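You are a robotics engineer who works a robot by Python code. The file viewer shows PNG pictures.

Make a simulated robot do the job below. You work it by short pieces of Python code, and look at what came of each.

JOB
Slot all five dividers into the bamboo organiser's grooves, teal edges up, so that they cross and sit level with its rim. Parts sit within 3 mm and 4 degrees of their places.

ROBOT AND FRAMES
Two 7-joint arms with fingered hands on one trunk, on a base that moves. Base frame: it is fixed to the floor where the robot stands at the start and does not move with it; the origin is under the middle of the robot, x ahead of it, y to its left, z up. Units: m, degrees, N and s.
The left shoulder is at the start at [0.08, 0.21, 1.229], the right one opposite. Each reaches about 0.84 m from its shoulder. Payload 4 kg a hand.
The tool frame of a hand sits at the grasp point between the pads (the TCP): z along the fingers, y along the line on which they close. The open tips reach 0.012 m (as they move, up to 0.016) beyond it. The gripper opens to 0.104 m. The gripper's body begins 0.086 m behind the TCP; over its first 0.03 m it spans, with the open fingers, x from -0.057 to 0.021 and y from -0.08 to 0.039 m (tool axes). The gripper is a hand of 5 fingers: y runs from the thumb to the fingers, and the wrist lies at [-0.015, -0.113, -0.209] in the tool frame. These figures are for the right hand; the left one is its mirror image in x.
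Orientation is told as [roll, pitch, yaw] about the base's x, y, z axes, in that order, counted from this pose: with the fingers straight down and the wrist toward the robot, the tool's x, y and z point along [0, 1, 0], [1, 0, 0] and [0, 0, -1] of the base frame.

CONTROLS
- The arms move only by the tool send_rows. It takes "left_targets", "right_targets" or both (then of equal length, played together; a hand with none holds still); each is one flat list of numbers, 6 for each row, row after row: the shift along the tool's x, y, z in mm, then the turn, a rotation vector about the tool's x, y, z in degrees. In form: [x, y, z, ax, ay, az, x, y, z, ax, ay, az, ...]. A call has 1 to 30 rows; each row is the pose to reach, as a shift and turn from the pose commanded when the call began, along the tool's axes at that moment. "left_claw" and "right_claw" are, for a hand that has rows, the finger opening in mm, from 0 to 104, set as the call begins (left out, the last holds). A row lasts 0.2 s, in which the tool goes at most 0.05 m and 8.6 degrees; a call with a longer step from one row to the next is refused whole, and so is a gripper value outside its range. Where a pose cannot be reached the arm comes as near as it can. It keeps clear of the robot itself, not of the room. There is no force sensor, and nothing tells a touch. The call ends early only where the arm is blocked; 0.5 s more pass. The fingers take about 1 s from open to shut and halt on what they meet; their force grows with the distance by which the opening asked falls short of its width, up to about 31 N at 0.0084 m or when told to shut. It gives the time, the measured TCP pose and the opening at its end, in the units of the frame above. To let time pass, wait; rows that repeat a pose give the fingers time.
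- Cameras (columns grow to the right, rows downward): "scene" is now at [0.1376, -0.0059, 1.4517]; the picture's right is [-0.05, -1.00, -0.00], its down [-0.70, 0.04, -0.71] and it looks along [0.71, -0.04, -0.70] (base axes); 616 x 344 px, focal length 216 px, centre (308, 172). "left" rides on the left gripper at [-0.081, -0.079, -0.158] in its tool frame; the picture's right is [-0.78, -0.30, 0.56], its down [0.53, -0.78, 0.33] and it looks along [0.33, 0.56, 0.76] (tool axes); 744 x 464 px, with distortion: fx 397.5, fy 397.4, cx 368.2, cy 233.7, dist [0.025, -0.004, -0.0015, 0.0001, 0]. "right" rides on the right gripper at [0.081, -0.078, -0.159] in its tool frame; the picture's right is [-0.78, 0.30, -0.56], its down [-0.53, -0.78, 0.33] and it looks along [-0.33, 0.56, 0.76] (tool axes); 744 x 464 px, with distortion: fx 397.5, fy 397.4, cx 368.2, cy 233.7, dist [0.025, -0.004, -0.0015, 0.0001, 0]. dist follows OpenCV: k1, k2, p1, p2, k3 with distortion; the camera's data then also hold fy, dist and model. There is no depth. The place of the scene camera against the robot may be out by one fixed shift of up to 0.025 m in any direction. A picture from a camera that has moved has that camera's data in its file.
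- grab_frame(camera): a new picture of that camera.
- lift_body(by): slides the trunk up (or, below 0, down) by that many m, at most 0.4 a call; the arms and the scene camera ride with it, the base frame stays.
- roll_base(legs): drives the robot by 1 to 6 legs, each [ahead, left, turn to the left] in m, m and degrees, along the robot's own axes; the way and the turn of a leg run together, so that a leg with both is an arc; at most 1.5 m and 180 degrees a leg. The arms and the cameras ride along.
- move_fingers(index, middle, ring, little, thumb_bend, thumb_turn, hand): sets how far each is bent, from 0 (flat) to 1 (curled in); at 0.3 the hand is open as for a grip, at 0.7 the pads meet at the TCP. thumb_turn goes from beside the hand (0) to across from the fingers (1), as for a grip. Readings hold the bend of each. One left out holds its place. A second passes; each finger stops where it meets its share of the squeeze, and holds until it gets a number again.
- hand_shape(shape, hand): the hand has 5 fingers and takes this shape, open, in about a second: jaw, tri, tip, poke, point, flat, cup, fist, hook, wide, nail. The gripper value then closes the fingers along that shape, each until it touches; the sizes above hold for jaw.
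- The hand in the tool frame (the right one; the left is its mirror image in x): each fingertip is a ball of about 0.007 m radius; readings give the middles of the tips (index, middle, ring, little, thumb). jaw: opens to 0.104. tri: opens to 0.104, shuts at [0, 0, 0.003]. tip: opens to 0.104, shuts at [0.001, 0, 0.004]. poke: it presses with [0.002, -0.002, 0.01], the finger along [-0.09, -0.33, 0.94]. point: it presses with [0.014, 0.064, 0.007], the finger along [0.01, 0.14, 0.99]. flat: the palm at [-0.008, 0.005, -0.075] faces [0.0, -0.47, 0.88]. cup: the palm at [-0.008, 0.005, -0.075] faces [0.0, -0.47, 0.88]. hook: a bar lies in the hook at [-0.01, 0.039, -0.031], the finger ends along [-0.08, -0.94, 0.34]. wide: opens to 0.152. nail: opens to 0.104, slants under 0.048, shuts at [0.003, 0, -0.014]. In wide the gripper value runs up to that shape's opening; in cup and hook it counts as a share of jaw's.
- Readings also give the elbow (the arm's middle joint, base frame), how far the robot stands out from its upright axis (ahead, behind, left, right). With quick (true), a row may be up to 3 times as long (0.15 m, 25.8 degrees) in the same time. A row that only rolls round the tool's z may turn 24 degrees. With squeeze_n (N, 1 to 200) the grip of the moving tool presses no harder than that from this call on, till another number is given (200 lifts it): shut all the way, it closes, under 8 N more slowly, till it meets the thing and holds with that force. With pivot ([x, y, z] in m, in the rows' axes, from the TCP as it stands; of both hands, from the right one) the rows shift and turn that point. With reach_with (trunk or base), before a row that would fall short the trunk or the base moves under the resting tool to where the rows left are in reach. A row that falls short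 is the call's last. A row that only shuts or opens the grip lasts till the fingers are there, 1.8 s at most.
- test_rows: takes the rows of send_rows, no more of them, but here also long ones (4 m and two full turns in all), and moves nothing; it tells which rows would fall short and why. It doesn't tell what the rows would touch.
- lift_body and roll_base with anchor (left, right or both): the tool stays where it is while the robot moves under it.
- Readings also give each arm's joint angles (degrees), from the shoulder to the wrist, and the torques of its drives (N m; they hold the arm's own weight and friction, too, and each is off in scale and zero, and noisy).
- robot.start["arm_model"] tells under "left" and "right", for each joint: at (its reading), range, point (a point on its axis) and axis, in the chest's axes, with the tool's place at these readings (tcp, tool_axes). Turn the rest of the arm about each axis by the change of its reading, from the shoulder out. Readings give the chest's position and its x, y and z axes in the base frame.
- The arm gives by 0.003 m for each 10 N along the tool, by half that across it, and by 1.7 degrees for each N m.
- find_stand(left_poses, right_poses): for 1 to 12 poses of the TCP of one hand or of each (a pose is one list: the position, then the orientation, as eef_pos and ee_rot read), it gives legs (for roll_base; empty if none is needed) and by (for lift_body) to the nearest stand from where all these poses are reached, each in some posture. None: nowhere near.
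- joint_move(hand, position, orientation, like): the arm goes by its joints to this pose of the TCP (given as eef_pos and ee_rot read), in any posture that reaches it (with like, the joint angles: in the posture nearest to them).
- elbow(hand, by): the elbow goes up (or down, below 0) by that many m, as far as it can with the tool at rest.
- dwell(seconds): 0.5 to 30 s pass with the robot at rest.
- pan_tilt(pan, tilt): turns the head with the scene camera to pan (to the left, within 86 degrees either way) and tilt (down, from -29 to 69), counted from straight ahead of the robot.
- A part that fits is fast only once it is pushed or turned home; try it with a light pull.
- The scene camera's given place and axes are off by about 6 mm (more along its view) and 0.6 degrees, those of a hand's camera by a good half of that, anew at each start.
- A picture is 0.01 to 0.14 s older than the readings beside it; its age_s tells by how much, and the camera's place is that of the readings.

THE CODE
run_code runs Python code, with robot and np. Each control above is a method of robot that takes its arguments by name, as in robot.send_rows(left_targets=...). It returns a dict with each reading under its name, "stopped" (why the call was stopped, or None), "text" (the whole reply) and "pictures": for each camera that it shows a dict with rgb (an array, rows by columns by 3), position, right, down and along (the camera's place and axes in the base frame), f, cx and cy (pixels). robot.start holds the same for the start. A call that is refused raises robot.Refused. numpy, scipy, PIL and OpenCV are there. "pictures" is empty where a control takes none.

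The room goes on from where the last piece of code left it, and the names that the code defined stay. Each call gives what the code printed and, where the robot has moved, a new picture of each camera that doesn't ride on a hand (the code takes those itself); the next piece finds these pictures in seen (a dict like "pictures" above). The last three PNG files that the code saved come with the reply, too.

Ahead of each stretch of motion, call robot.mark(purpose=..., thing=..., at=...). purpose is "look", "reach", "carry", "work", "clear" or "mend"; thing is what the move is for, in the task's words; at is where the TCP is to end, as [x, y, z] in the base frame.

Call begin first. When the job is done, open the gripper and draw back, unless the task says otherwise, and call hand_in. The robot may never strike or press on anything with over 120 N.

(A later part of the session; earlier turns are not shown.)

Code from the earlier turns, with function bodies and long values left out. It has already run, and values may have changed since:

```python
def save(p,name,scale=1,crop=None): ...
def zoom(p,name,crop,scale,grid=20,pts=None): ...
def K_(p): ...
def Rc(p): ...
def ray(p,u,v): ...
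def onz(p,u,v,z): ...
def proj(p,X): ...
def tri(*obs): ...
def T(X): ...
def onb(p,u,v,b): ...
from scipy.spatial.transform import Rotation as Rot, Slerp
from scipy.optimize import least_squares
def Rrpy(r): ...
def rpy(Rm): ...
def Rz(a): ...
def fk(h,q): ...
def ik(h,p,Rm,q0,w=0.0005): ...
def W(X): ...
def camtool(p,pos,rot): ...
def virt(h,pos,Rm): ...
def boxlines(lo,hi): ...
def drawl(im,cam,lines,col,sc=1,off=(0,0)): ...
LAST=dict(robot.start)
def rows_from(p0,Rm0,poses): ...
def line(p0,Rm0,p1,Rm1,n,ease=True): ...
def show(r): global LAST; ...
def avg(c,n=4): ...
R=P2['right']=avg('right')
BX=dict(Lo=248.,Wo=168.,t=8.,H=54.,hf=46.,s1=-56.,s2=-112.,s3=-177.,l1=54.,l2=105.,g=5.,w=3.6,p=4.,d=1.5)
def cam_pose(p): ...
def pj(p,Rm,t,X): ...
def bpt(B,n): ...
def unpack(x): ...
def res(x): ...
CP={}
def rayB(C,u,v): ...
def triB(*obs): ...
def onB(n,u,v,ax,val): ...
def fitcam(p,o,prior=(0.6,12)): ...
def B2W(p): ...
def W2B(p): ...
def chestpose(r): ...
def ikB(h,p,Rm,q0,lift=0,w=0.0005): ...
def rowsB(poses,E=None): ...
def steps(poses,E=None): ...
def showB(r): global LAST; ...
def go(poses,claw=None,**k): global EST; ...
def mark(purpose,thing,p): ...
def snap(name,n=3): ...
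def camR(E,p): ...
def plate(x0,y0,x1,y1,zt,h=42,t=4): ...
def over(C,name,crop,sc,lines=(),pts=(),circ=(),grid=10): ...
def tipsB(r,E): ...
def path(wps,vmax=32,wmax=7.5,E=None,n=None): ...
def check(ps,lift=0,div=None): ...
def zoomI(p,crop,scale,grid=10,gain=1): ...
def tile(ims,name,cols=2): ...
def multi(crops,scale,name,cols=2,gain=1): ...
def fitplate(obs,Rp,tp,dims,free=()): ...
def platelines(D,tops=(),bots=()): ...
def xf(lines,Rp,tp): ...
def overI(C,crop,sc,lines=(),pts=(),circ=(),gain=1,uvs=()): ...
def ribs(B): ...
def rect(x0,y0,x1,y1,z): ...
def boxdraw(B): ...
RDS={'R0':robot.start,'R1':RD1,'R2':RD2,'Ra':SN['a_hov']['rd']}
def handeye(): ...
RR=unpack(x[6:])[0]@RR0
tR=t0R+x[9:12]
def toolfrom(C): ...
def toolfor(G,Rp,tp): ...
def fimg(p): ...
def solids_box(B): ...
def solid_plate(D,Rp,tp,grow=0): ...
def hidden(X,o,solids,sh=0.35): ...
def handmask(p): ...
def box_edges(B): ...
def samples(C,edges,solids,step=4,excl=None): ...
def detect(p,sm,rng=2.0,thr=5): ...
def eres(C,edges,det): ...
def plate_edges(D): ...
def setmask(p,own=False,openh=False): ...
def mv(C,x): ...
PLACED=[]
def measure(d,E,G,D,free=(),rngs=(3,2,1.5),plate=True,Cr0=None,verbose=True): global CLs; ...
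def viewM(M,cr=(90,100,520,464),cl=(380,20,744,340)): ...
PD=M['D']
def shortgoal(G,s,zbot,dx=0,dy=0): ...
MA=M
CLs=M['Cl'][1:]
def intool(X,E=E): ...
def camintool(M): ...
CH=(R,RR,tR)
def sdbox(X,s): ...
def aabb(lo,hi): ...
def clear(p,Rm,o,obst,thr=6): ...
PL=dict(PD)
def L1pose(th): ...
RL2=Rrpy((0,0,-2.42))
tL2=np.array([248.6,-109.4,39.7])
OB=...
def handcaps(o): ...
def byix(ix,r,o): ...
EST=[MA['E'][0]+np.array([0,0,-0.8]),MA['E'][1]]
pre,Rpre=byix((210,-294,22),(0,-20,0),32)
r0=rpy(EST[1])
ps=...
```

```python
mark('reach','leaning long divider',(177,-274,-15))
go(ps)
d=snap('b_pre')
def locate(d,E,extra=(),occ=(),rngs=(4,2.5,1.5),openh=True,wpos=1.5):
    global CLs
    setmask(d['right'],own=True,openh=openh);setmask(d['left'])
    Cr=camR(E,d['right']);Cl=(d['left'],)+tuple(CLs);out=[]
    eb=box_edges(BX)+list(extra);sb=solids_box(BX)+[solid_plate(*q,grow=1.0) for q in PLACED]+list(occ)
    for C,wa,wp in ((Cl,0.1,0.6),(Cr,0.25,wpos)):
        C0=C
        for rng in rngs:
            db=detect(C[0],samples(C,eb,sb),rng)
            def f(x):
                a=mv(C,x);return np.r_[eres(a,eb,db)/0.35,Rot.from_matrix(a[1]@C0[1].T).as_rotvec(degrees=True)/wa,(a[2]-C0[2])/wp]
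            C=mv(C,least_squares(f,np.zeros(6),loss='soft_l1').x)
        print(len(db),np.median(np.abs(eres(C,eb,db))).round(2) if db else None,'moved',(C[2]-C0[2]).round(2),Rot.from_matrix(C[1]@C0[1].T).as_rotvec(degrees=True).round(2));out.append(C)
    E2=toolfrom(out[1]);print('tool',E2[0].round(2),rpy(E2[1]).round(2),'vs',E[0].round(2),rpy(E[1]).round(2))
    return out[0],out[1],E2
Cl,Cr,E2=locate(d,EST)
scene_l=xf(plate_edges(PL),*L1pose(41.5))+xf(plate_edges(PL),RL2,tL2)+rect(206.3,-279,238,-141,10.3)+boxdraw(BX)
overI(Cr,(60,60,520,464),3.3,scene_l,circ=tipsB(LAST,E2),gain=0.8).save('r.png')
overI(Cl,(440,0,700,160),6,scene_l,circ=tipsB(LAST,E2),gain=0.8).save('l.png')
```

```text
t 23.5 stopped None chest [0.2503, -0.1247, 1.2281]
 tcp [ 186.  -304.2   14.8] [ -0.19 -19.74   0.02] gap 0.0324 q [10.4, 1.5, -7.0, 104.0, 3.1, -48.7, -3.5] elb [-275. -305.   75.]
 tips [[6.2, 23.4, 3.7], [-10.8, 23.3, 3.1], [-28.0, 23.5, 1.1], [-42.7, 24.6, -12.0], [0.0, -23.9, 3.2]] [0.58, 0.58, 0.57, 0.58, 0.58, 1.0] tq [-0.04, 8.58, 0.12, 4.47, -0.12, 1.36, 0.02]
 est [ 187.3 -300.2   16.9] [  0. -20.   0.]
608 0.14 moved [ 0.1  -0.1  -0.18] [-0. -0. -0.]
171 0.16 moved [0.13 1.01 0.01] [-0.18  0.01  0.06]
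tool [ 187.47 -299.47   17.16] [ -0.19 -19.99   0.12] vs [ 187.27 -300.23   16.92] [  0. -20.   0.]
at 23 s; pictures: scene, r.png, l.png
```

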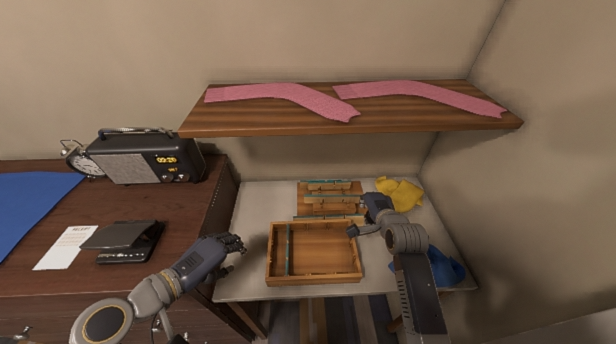

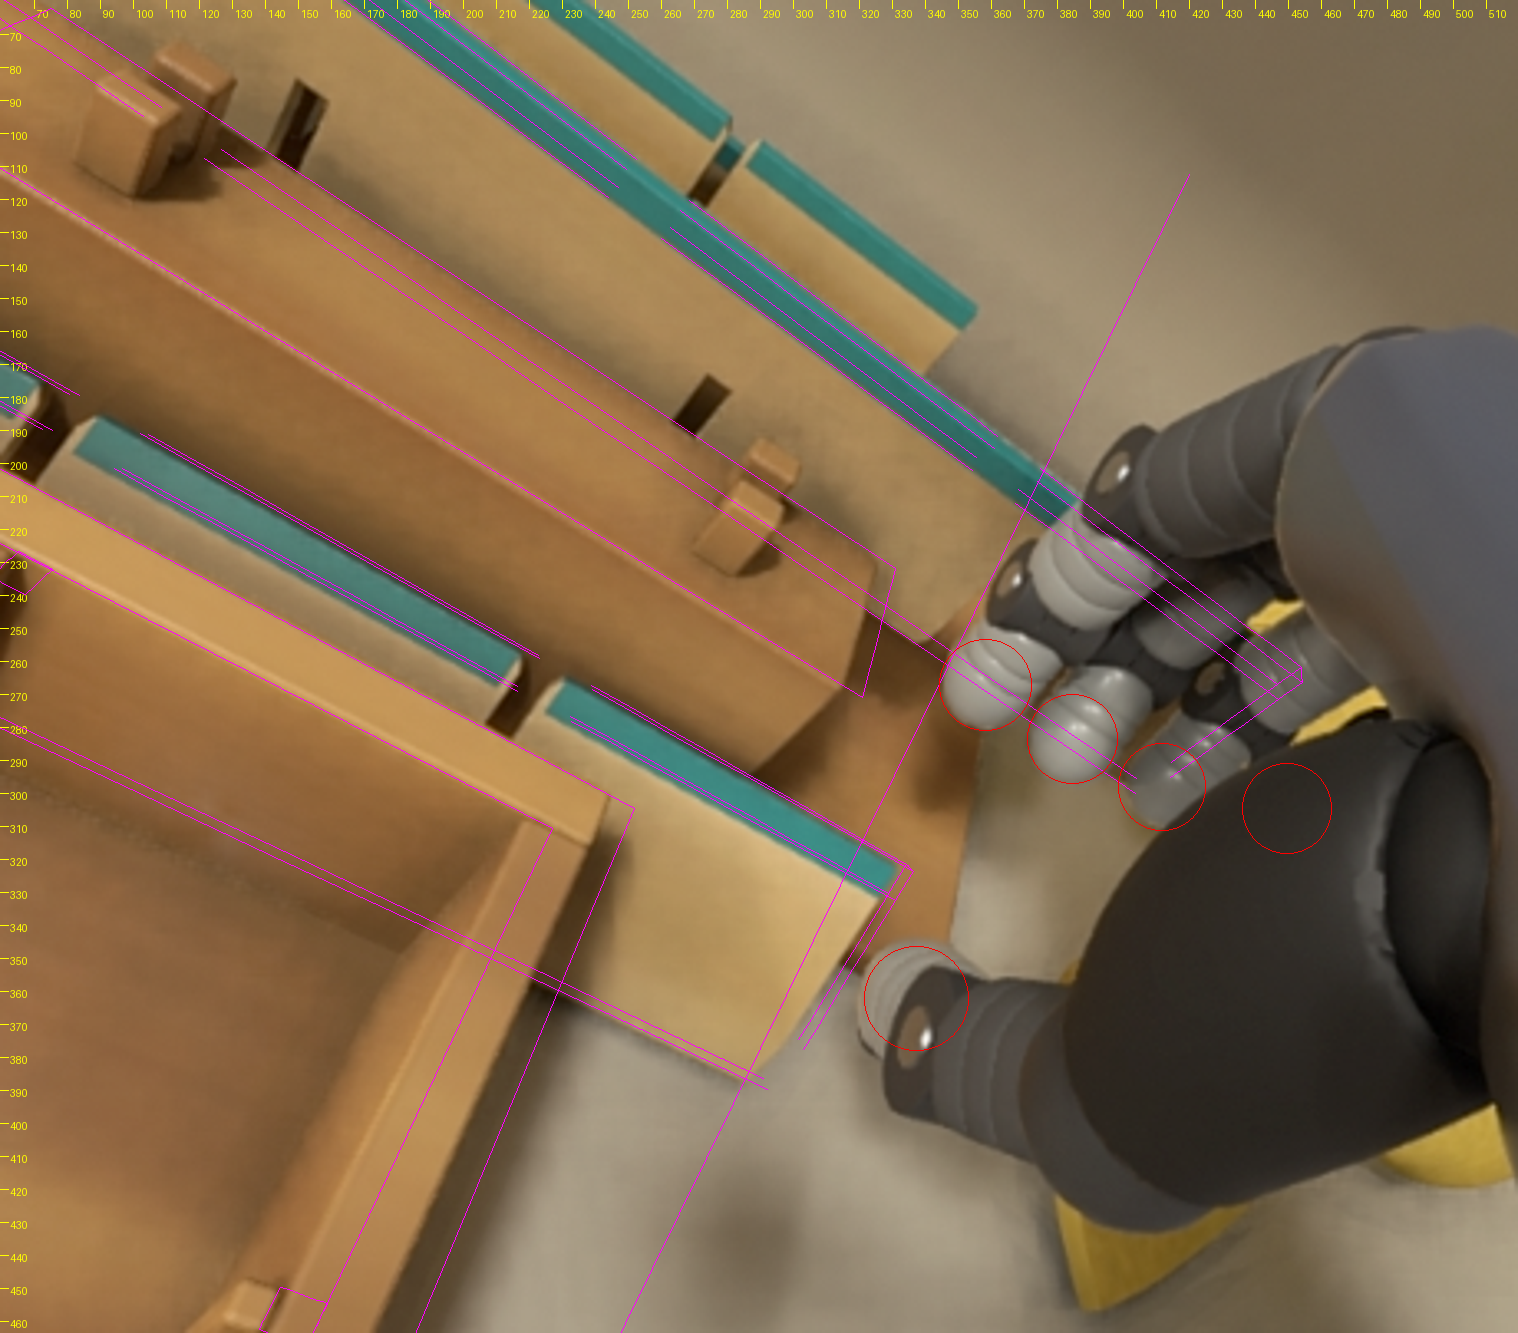

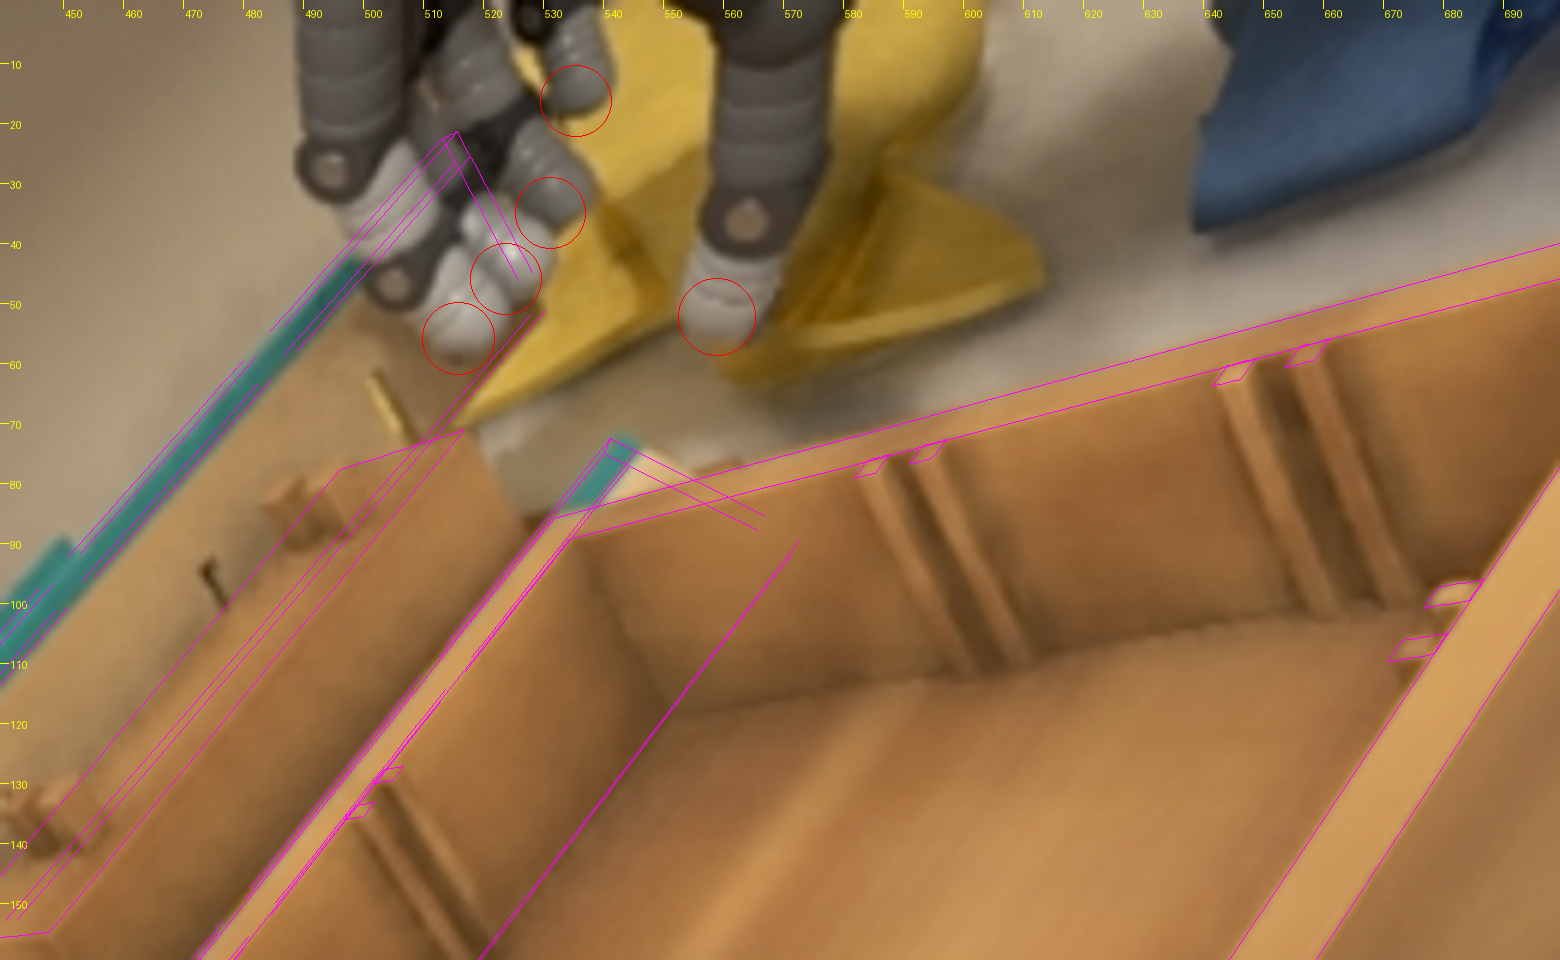

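```python
E3=[EST[0]+np.array([0,-3,0]),EST[1]]
Cl,Cr,E2=locate(d,E3,wpos=2.5)
CP['Rb']=Cr;RDS['Rb']=LAST
print('L1 top front right',triB((Cr,331,321.5),('R0',255,62.3),('R1',332.3,13),('L2',542.7,73)))
print('L1 bot right',triB((Cr,286,387.3),('R2',293,346.5),('R0',244,95.7),('R1',316.7,51.7)))
print('block NR',triB((Cr,314.5,267),('R2',313.5,279),('L2',516.5,71.3),('R0',237.5,33.5)))
for n,a,b in [('ix tip',(358,268),(514.5,54)),('mid tip',(384.5,284),(525.5,44.5)),('thumb tip',(336,361),(559.5,51.5)),('ixPIP',(398,204),(495,27.5)),('ixDIP',(365,237),(505.5,47)),('thIP',(336.5,374),(564,36))]:
    X,e=triB((Cr,*a),(Cl,*b));print(n,X,intool(X,E2),e)
overI(Cr,(60,60,520,464),3.3,scene_l,circ=tipsB(LAST,E2),gain=0.8).save('r.png')
```

```text
608 0.14 moved [ 0.1  -0.1  -0.18] [-0. -0. -0.]
264 0.18 moved [0.1  0.75 0.22] [-0.29  0.04  0.05]
tool [ 187.36 -302.98   17.46] [ -0.31 -19.96   0.16] vs [ 187.27 -303.23   16.92] [  0. -20.   0.]
L1 top front right (array([ 203. , -307.3,  -15.5]), [0.9, 0.5, 0.2, 0.9])
L1 bot right (array([ 175.8, -305. ,  -45.7]), [0.5, 0.3, 0.3, 0.5])
block NR (array([ 206.3, -278.6,   10.5]), [0.2, 0.2, 0.2, 0.3])
ix tip [ 212.3 -296.6   22.2] [ 6.3 25.1  4. ] [1.9, 1.9]
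mid tip [ 211.5 -314.8   21.3] [-11.9  24.    4.7] [0.0, 0.0]
thumb tip [ 167.5 -303.1    5. ] [ -0.  -22.9   4.9] [0.3, 0.3]
ixPIP [ 209.9 -285.8   64.2] [ 16.9  37.2 -36.3] [0.2, 0.2]
ixDIP [ 212.2 -287.8   38.4] [ 15.1  30.5 -11.3] [0.1, 0.1]
thIP [ 147.8 -293.    24. ] [ 10.  -34.9 -19.7] [0.1, 0.1]
at 23 s; pictures: r.png
```

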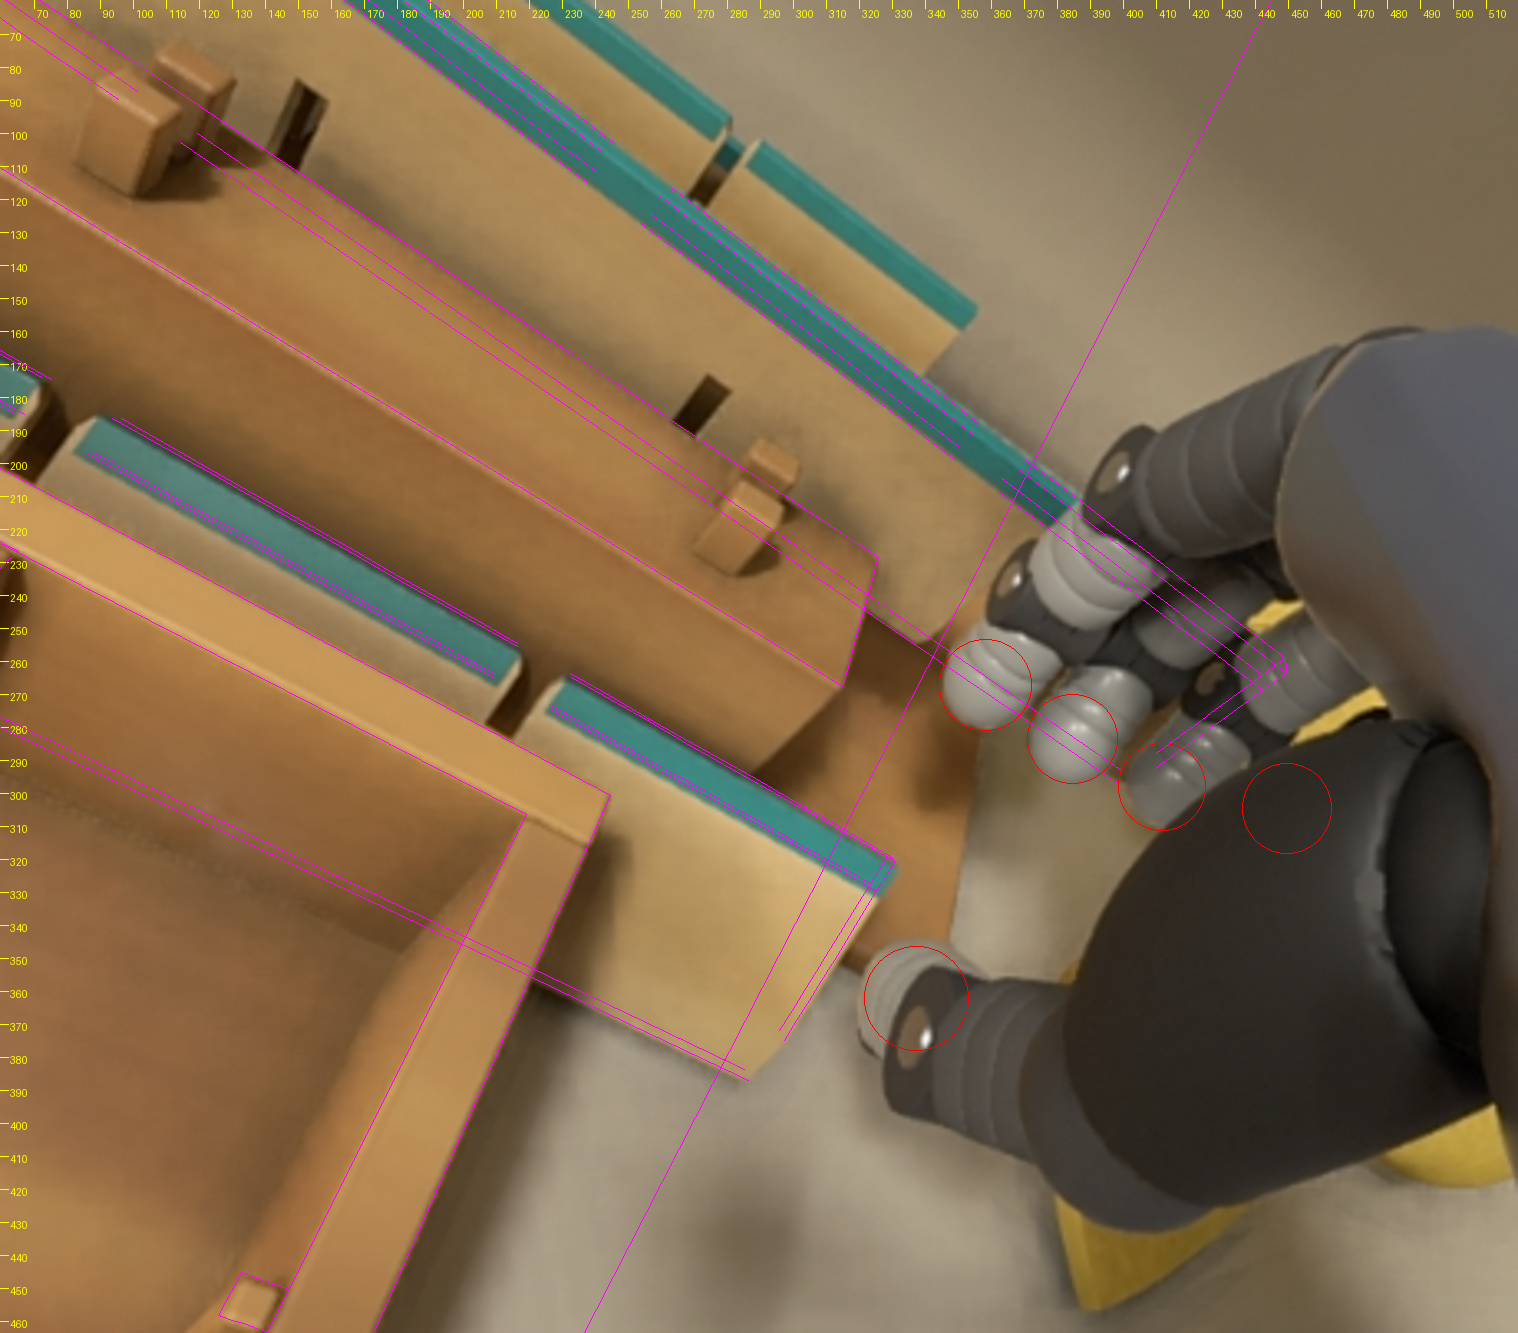

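```python
EST=E2
r=(0,-20,0)
ps=[byix(ix,r,32) for ix in [(211.5,-295,15),(213.5,-294,4),(214.4,-293.5,-7),(214.5,-293.5,-15.5),(214.4,-293.5,-20.3)]]
ob=dict(OB,rim=aabb((0,-256,-48),(176,0,0)));ob['L1']=solid_plate(PL,*L1pose(41.5))
for p,Rm in ps: print(p.round(1),clear(p,Rm,32,ob,6))
go(ps)
d=snap('b_hook');Cl,Cr,E2=locate(d,EST)
print('index',tipsB(LAST,E2).round(1))
overI(Cr,(60,60,520,464),3.3,scene_l,circ=tipsB(LAST,E2),gain=0.8).save('r.png')
overI(Cl,(440,0,700,160),6,[],circ=tipsB(LAST,E2),gain=0.8).save('l.png')
```

```text
[ 188.8 -301.2    9.9] {}
[ 190.8 -300.2   -1.1] {}
[ 191.7 -299.7  -12.1] {'block': (5.6, 'ix2'), 'L2': (4.3, 'mid3'), 'L1': (5.7, 'mid1')}
[ 191.8 -299.7  -20.6] {'block': (5.1, 'ix2'), 'L2': (4.2, 'mid3'), 'L1': (0.8, 'ix1')}
[ 191.7 -299.7  -25.4] {'block': (4.8, 'ix2'), 'L2': (4.3, 'mid3'), 'table': (5.5, 'th1'), 'cloth': (5.0, 'lit1'), 'L1': (0.6, 'ix1')}
t 24.8 stopped None chest [0.2503, -0.1247, 1.2281]
 tcp [ 191.2 -301.7  -26.1] [ -0.29 -19.74   0.12] gap 0.0324 q [10.0, 0.2, -7.2, 96.9, 2.7, -40.3, -3.4] elb [-282. -303.   75.]
 tips [[6.2, 23.4, 3.7], [-10.8, 23.3, 3.1], [-28.0, 23.5, 1.1], [-42.7, 24.6, -12.0], [0.0, -23.9, 3.2]] [0.58, 0.58, 0.57, 0.58, 0.58, 1.0] tq [0.27, 8.49, 0.22, 4.47, 0.05, 1.35, -0.06]
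 est [ 191.7 -299.7  -25.4] [  0. -20.   0.]
599 0.14 moved [ 0.08 -0.07 -0.18] [-0.01  0.   -0.  ]
134 0.15 moved [2.38 0.94 3.42] [-0.43  1.63 -0.24]
tool [ 190.2  -300.23  -24.79] [ -0.46 -18.37  -0.09] vs [ 191.67 -299.73  -25.38] [  0. -20.   0.]
index [[ 213.6 -294.1  -21. ]
 [ 213.2 -311.1  -20.3]
 [ 212.7 -328.3  -18.2]
 [ 209.6 -342.9   -5.3]
 [ 168.5 -300.2  -35.4]]
at 25 s; pictures: scene, r.png, l.png
```

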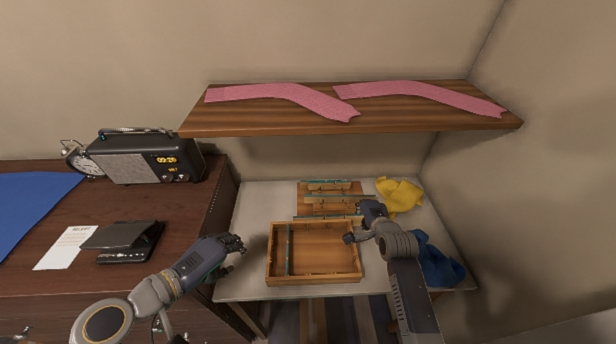

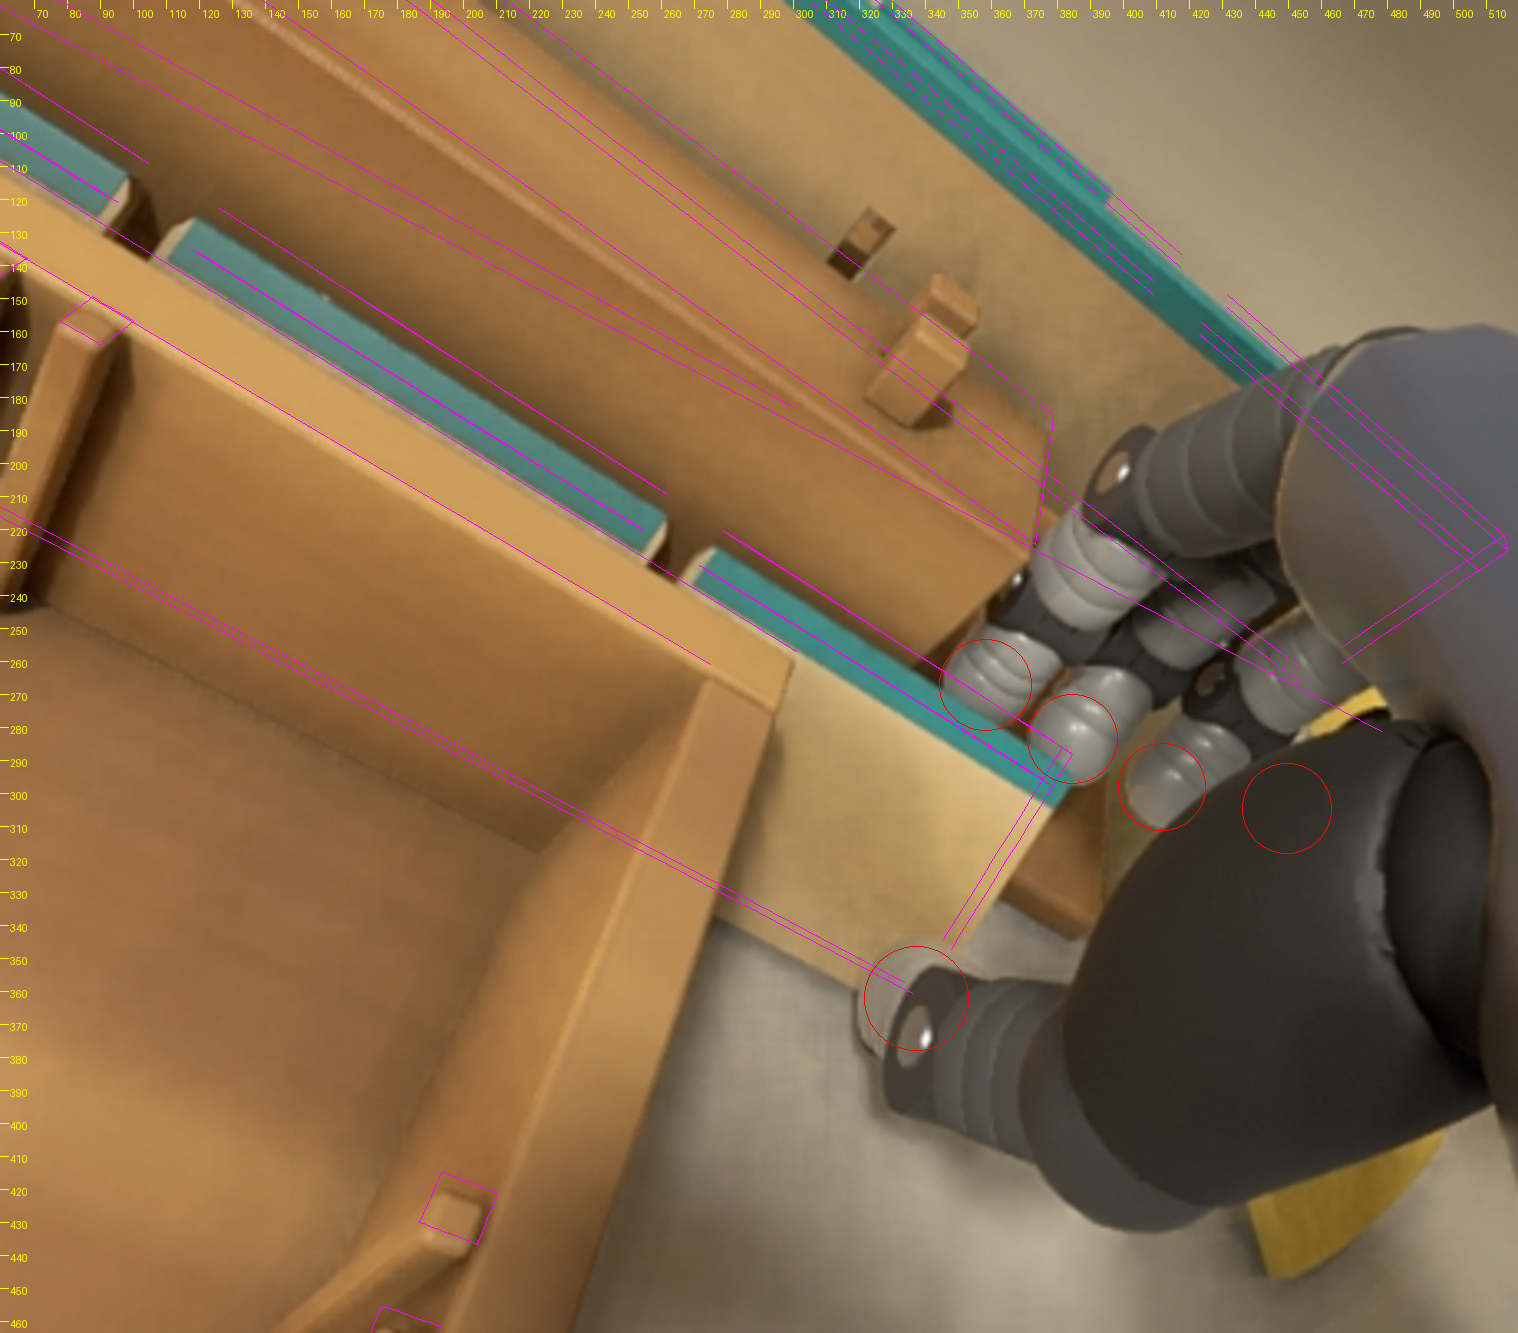

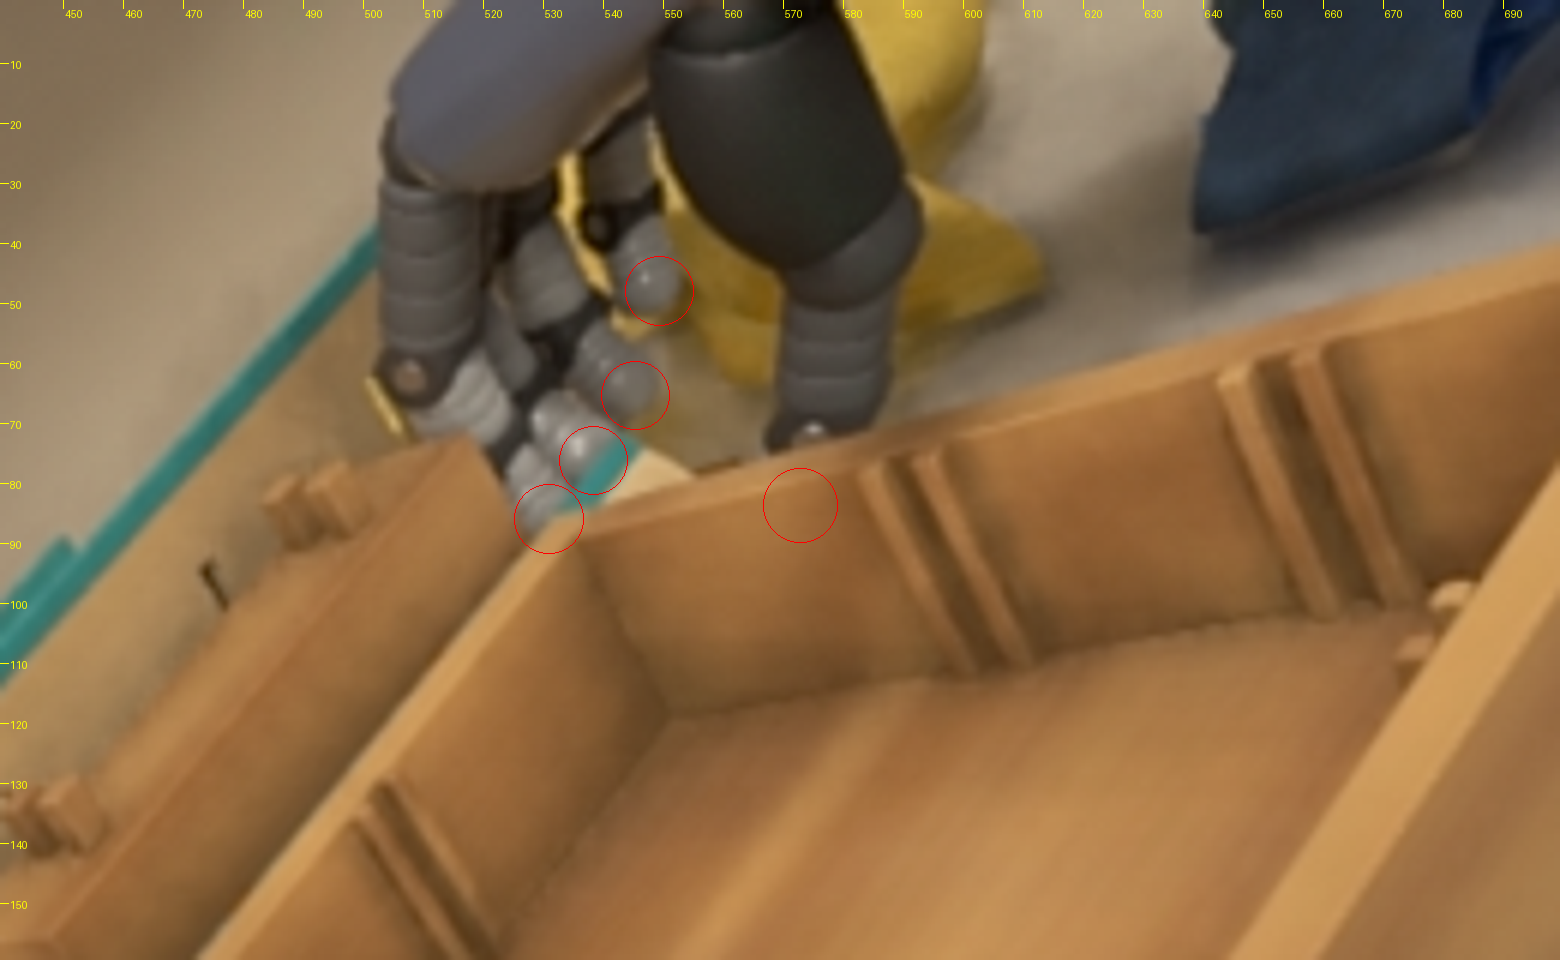

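```python
def pj(p,Rm,t,X):
    c=(np.atleast_2d(X)-t)@Rm
    z=np.maximum(c[:,2],1e-3);x=c[:,0]/z;y=c[:,1]/z
    if 'dist' in p:
        k1,k2,p1,p2,_=p['dist'];r2=np.minimum(x*x+y*y,2.0);f=1+k1*r2+k2*r2*r2;w=np.where(x*x+y*y<4,1,0)
        x,y=x*f+w*(2*p1*x*y+p2*(r2+2*x*x)),y*f+w*(p1*(r2+2*y*y)+2*p2*x*y)
    return np.c_[p['f']*x+p['cx'],p.get('fy',p['f'])*y+p['cy']]
mark('work','leaning long divider',(177,-274,-15))
ps=[byix(ix,(0,-20,0),32) for ix in [(212.3,-293.5,-19.8),(209,-293.5,-17.2),(205,-293.5,-15),(201.5,-293.5,-13.8),(199,-293.3,-13.3)]]
go(ps)
d=snap('b_up',2);Cl,Cr,E2=locate(d,EST)
overI(camR(EST,d['right']),(0,0,520,464),2.8,xf(plate_edges(PL),*L1pose(16)),gain=0.8).save('r.png')
overI(Cl,(400,0,700,240),5,[],gain=0.8).save('l.png')
```

```text
t 26.0 stopped None chest [0.2501, -0.1247, 1.2281]
 tcp [ 178.1 -300.   -20.7] [ -0.29 -19.74   0.12] gap 0.0324 q [10.1, -2.4, -7.0, 100.5, 2.6, -41.4, -3.7] elb [-293. -302.   77.]
 tips [[5.7, 23.8, 3.9], [-10.8, 23.3, 3.1], [-28.0, 23.5, 1.1], [-42.7, 24.6, -12.0], [0.0, -23.9, 3.2]] [0.58, 0.58, 0.57, 0.58, 0.58, 1.0] tq [-0.1, 8.55, -0.01, 4.65, -0.08, 1.18, 0.01]
 est [ 176.3 -299.5  -18.4] [  0. -20.   0.]
601 0.15 moved [ 0.14 -0.09 -0.14] [0.   0.   0.01]
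308 0.25 moved [3.6  1.69 2.53] [-0.48  1.37 -0.15]
tool [ 176.7  -299.2   -18.06] [ -0.51 -18.63   0.02] vs [ 176.27 -299.53  -18.38] [  0. -20.   0.]
at 26 s; pictures: scene, r.png, l.png
```

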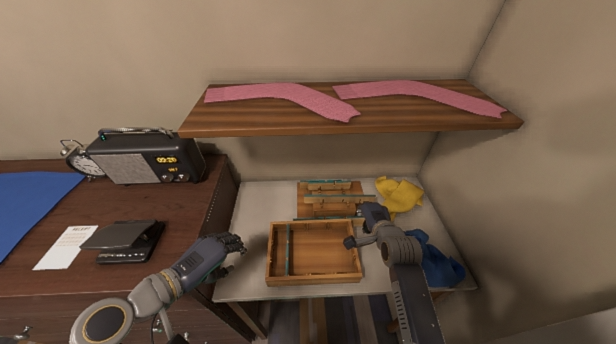

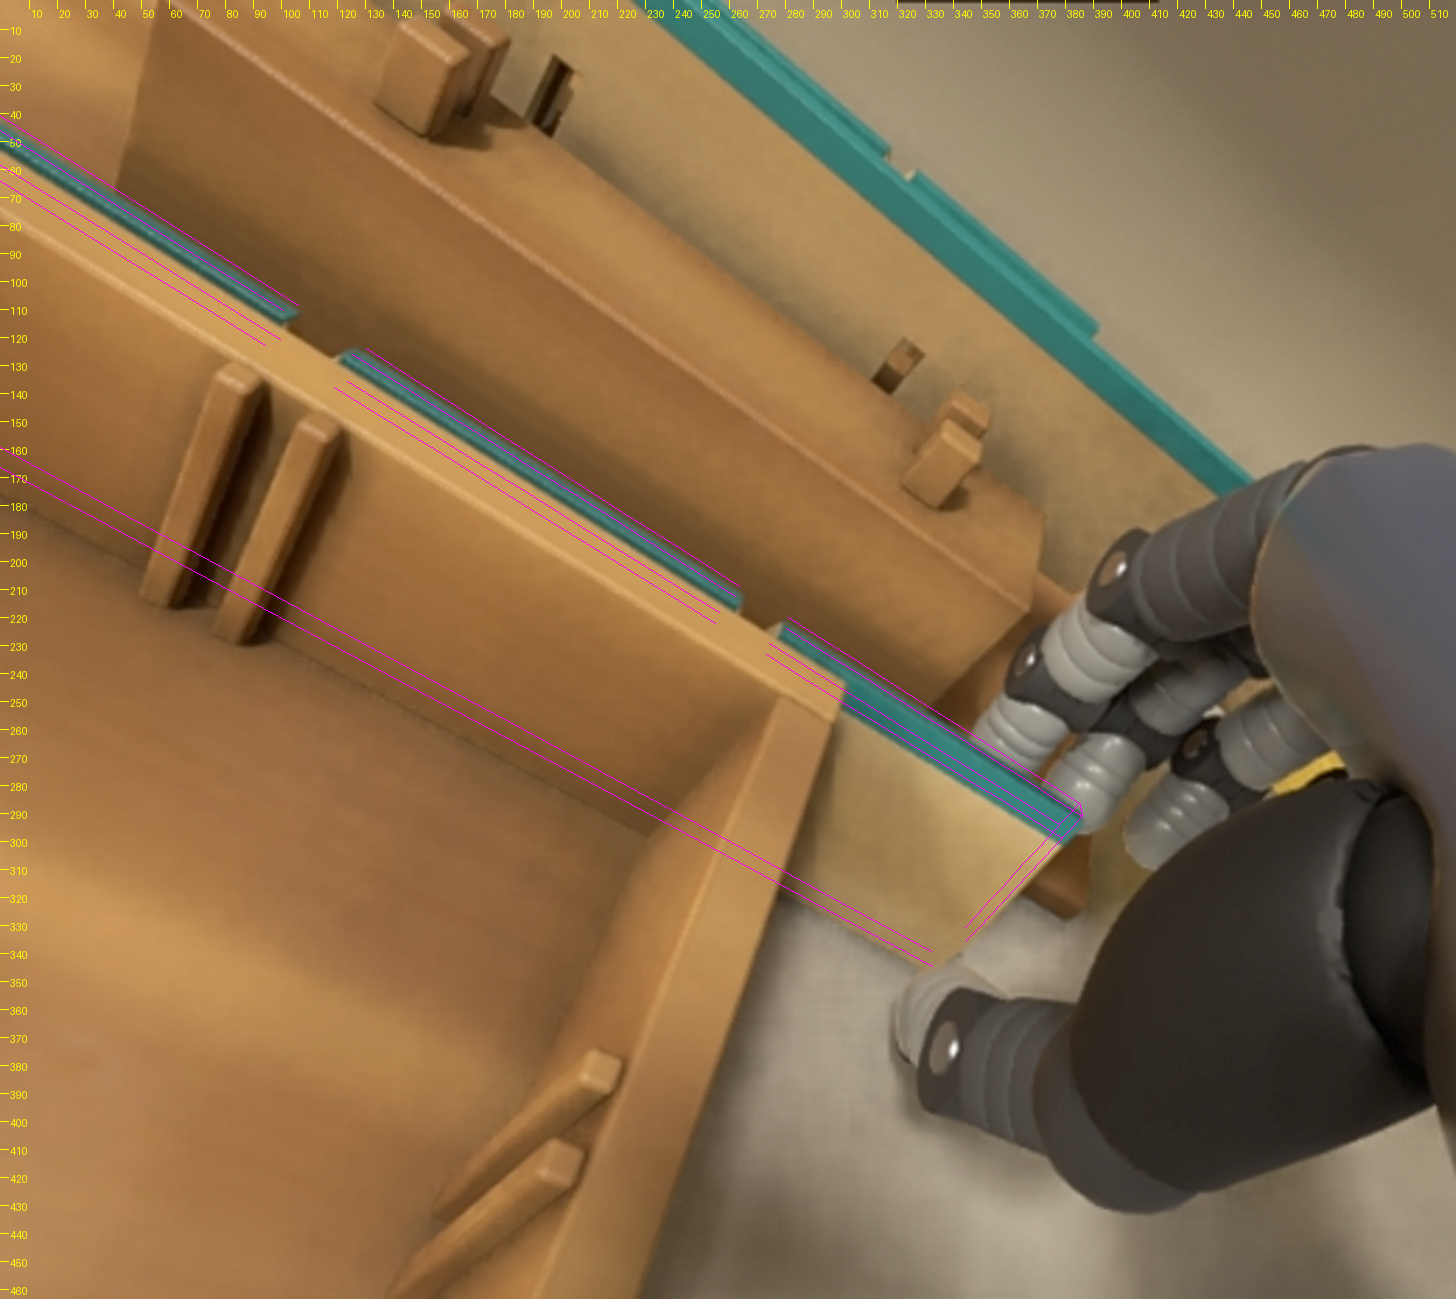

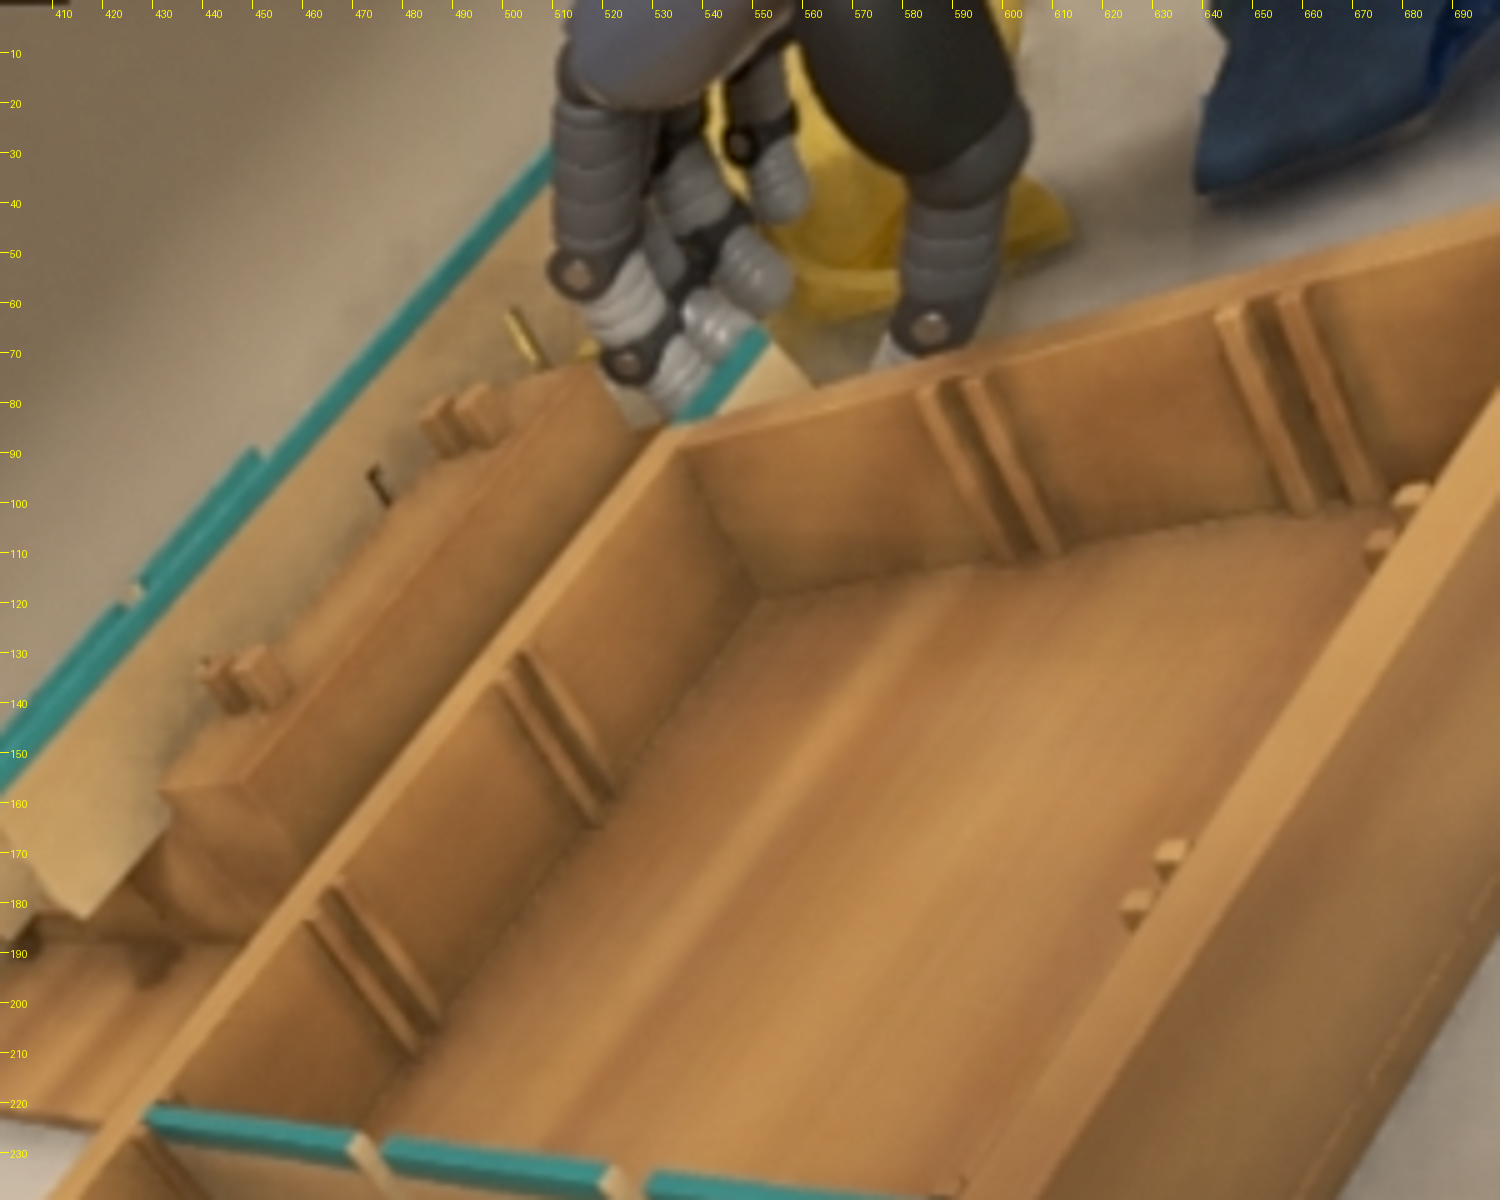

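```python
ps=[(np.array(p,float),Rrpy(r)) for p,r in [((176,-299.5,-17.3),(0,-20,2)),((175.5,-298,-16),(0,-20,4)),((175.5,-292,-15.5),(0,-20,4)),((175.5,-284,-15),(0,-20,4)),((175.7,-277.5,-15),(0,-20,4)),((176.3,-274,-14.8),(0,-20,4))]]
ob['L1']=solid_plate(PL,*L1pose(0))
for p,Rm in ps: print(p.round(1),clear(p,Rm,12,ob,6))
go(ps,claw=12)
d=snap('b_slid',2);Cl,Cr,E2=locate(d,EST)
overI(camR(EST,d['right']),(0,0,520,464),2.8,xf(plate_edges(PL),*L1pose(0)),gain=0.8).save('r.png')
overI(Cl,(400,0,700,240),5,[],gain=0.8).save('l.png')
```

```text
[ 176.  -299.5  -17.3] {'L1': (1.7, 'ix1')}
[ 175.5 -298.   -16. ] {'L1': (1.0, 'ix1')}
[ 175.5 -292.   -15.5] {'L1': (1.0, 'ix1')}
[ 175.5 -284.   -15. ] {'L1': (1.0, 'ix1')}
[ 175.7 -277.5  -15. ] {'block': (2.7, 'mid2'), 'L1': (0.7, 'ring1')}
[ 176.3 -274.   -14.8] {'block': (0.3, 'mid2'), 'L1': (1.3, 'ring1')}
t 27.7 stopped None chest [0.2496, -0.1256, 1.2287]
 tcp [ 175.4 -274.7  -14.6] [  0.21 -20.04   3.72] gap 0.0099 q [8.6, -2.2, -8.2, 101.1, 4.5, -41.9, -5.4] elb [-296. -304.   78.]
 tips [[6.5, 10.8, 3.5], [-10.2, 10.0, 2.5], [-28.0, 8.5, 1.1], [-43.0, 9.4, -12.3], [0.6, -7.6, 1.3]] [0.68, 0.69, 0.7, 0.7, 0.67, 1.0] tq [-1.18, 7.37, -0.59, 4.23, 0.4, 1.29, 0.05]
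 est [ 176.3 -274.   -14.8] [  0. -20.   4.]
595 0.15 moved [ 0.03 -0.56 -0.07] [ 0.03  0.01 -0.  ]
345 0.41 moved [ 1.31  0.51 -0.06] [-0.53 -0.14 -0.09]
tool [ 177.79 -274.82  -13.89] [ -0.57 -20.1    4.1 ] vs [ 176.3 -274.   -14.8] [  0. -20.   4.]
at 28 s; pictures: scene, r.png, l.png
```

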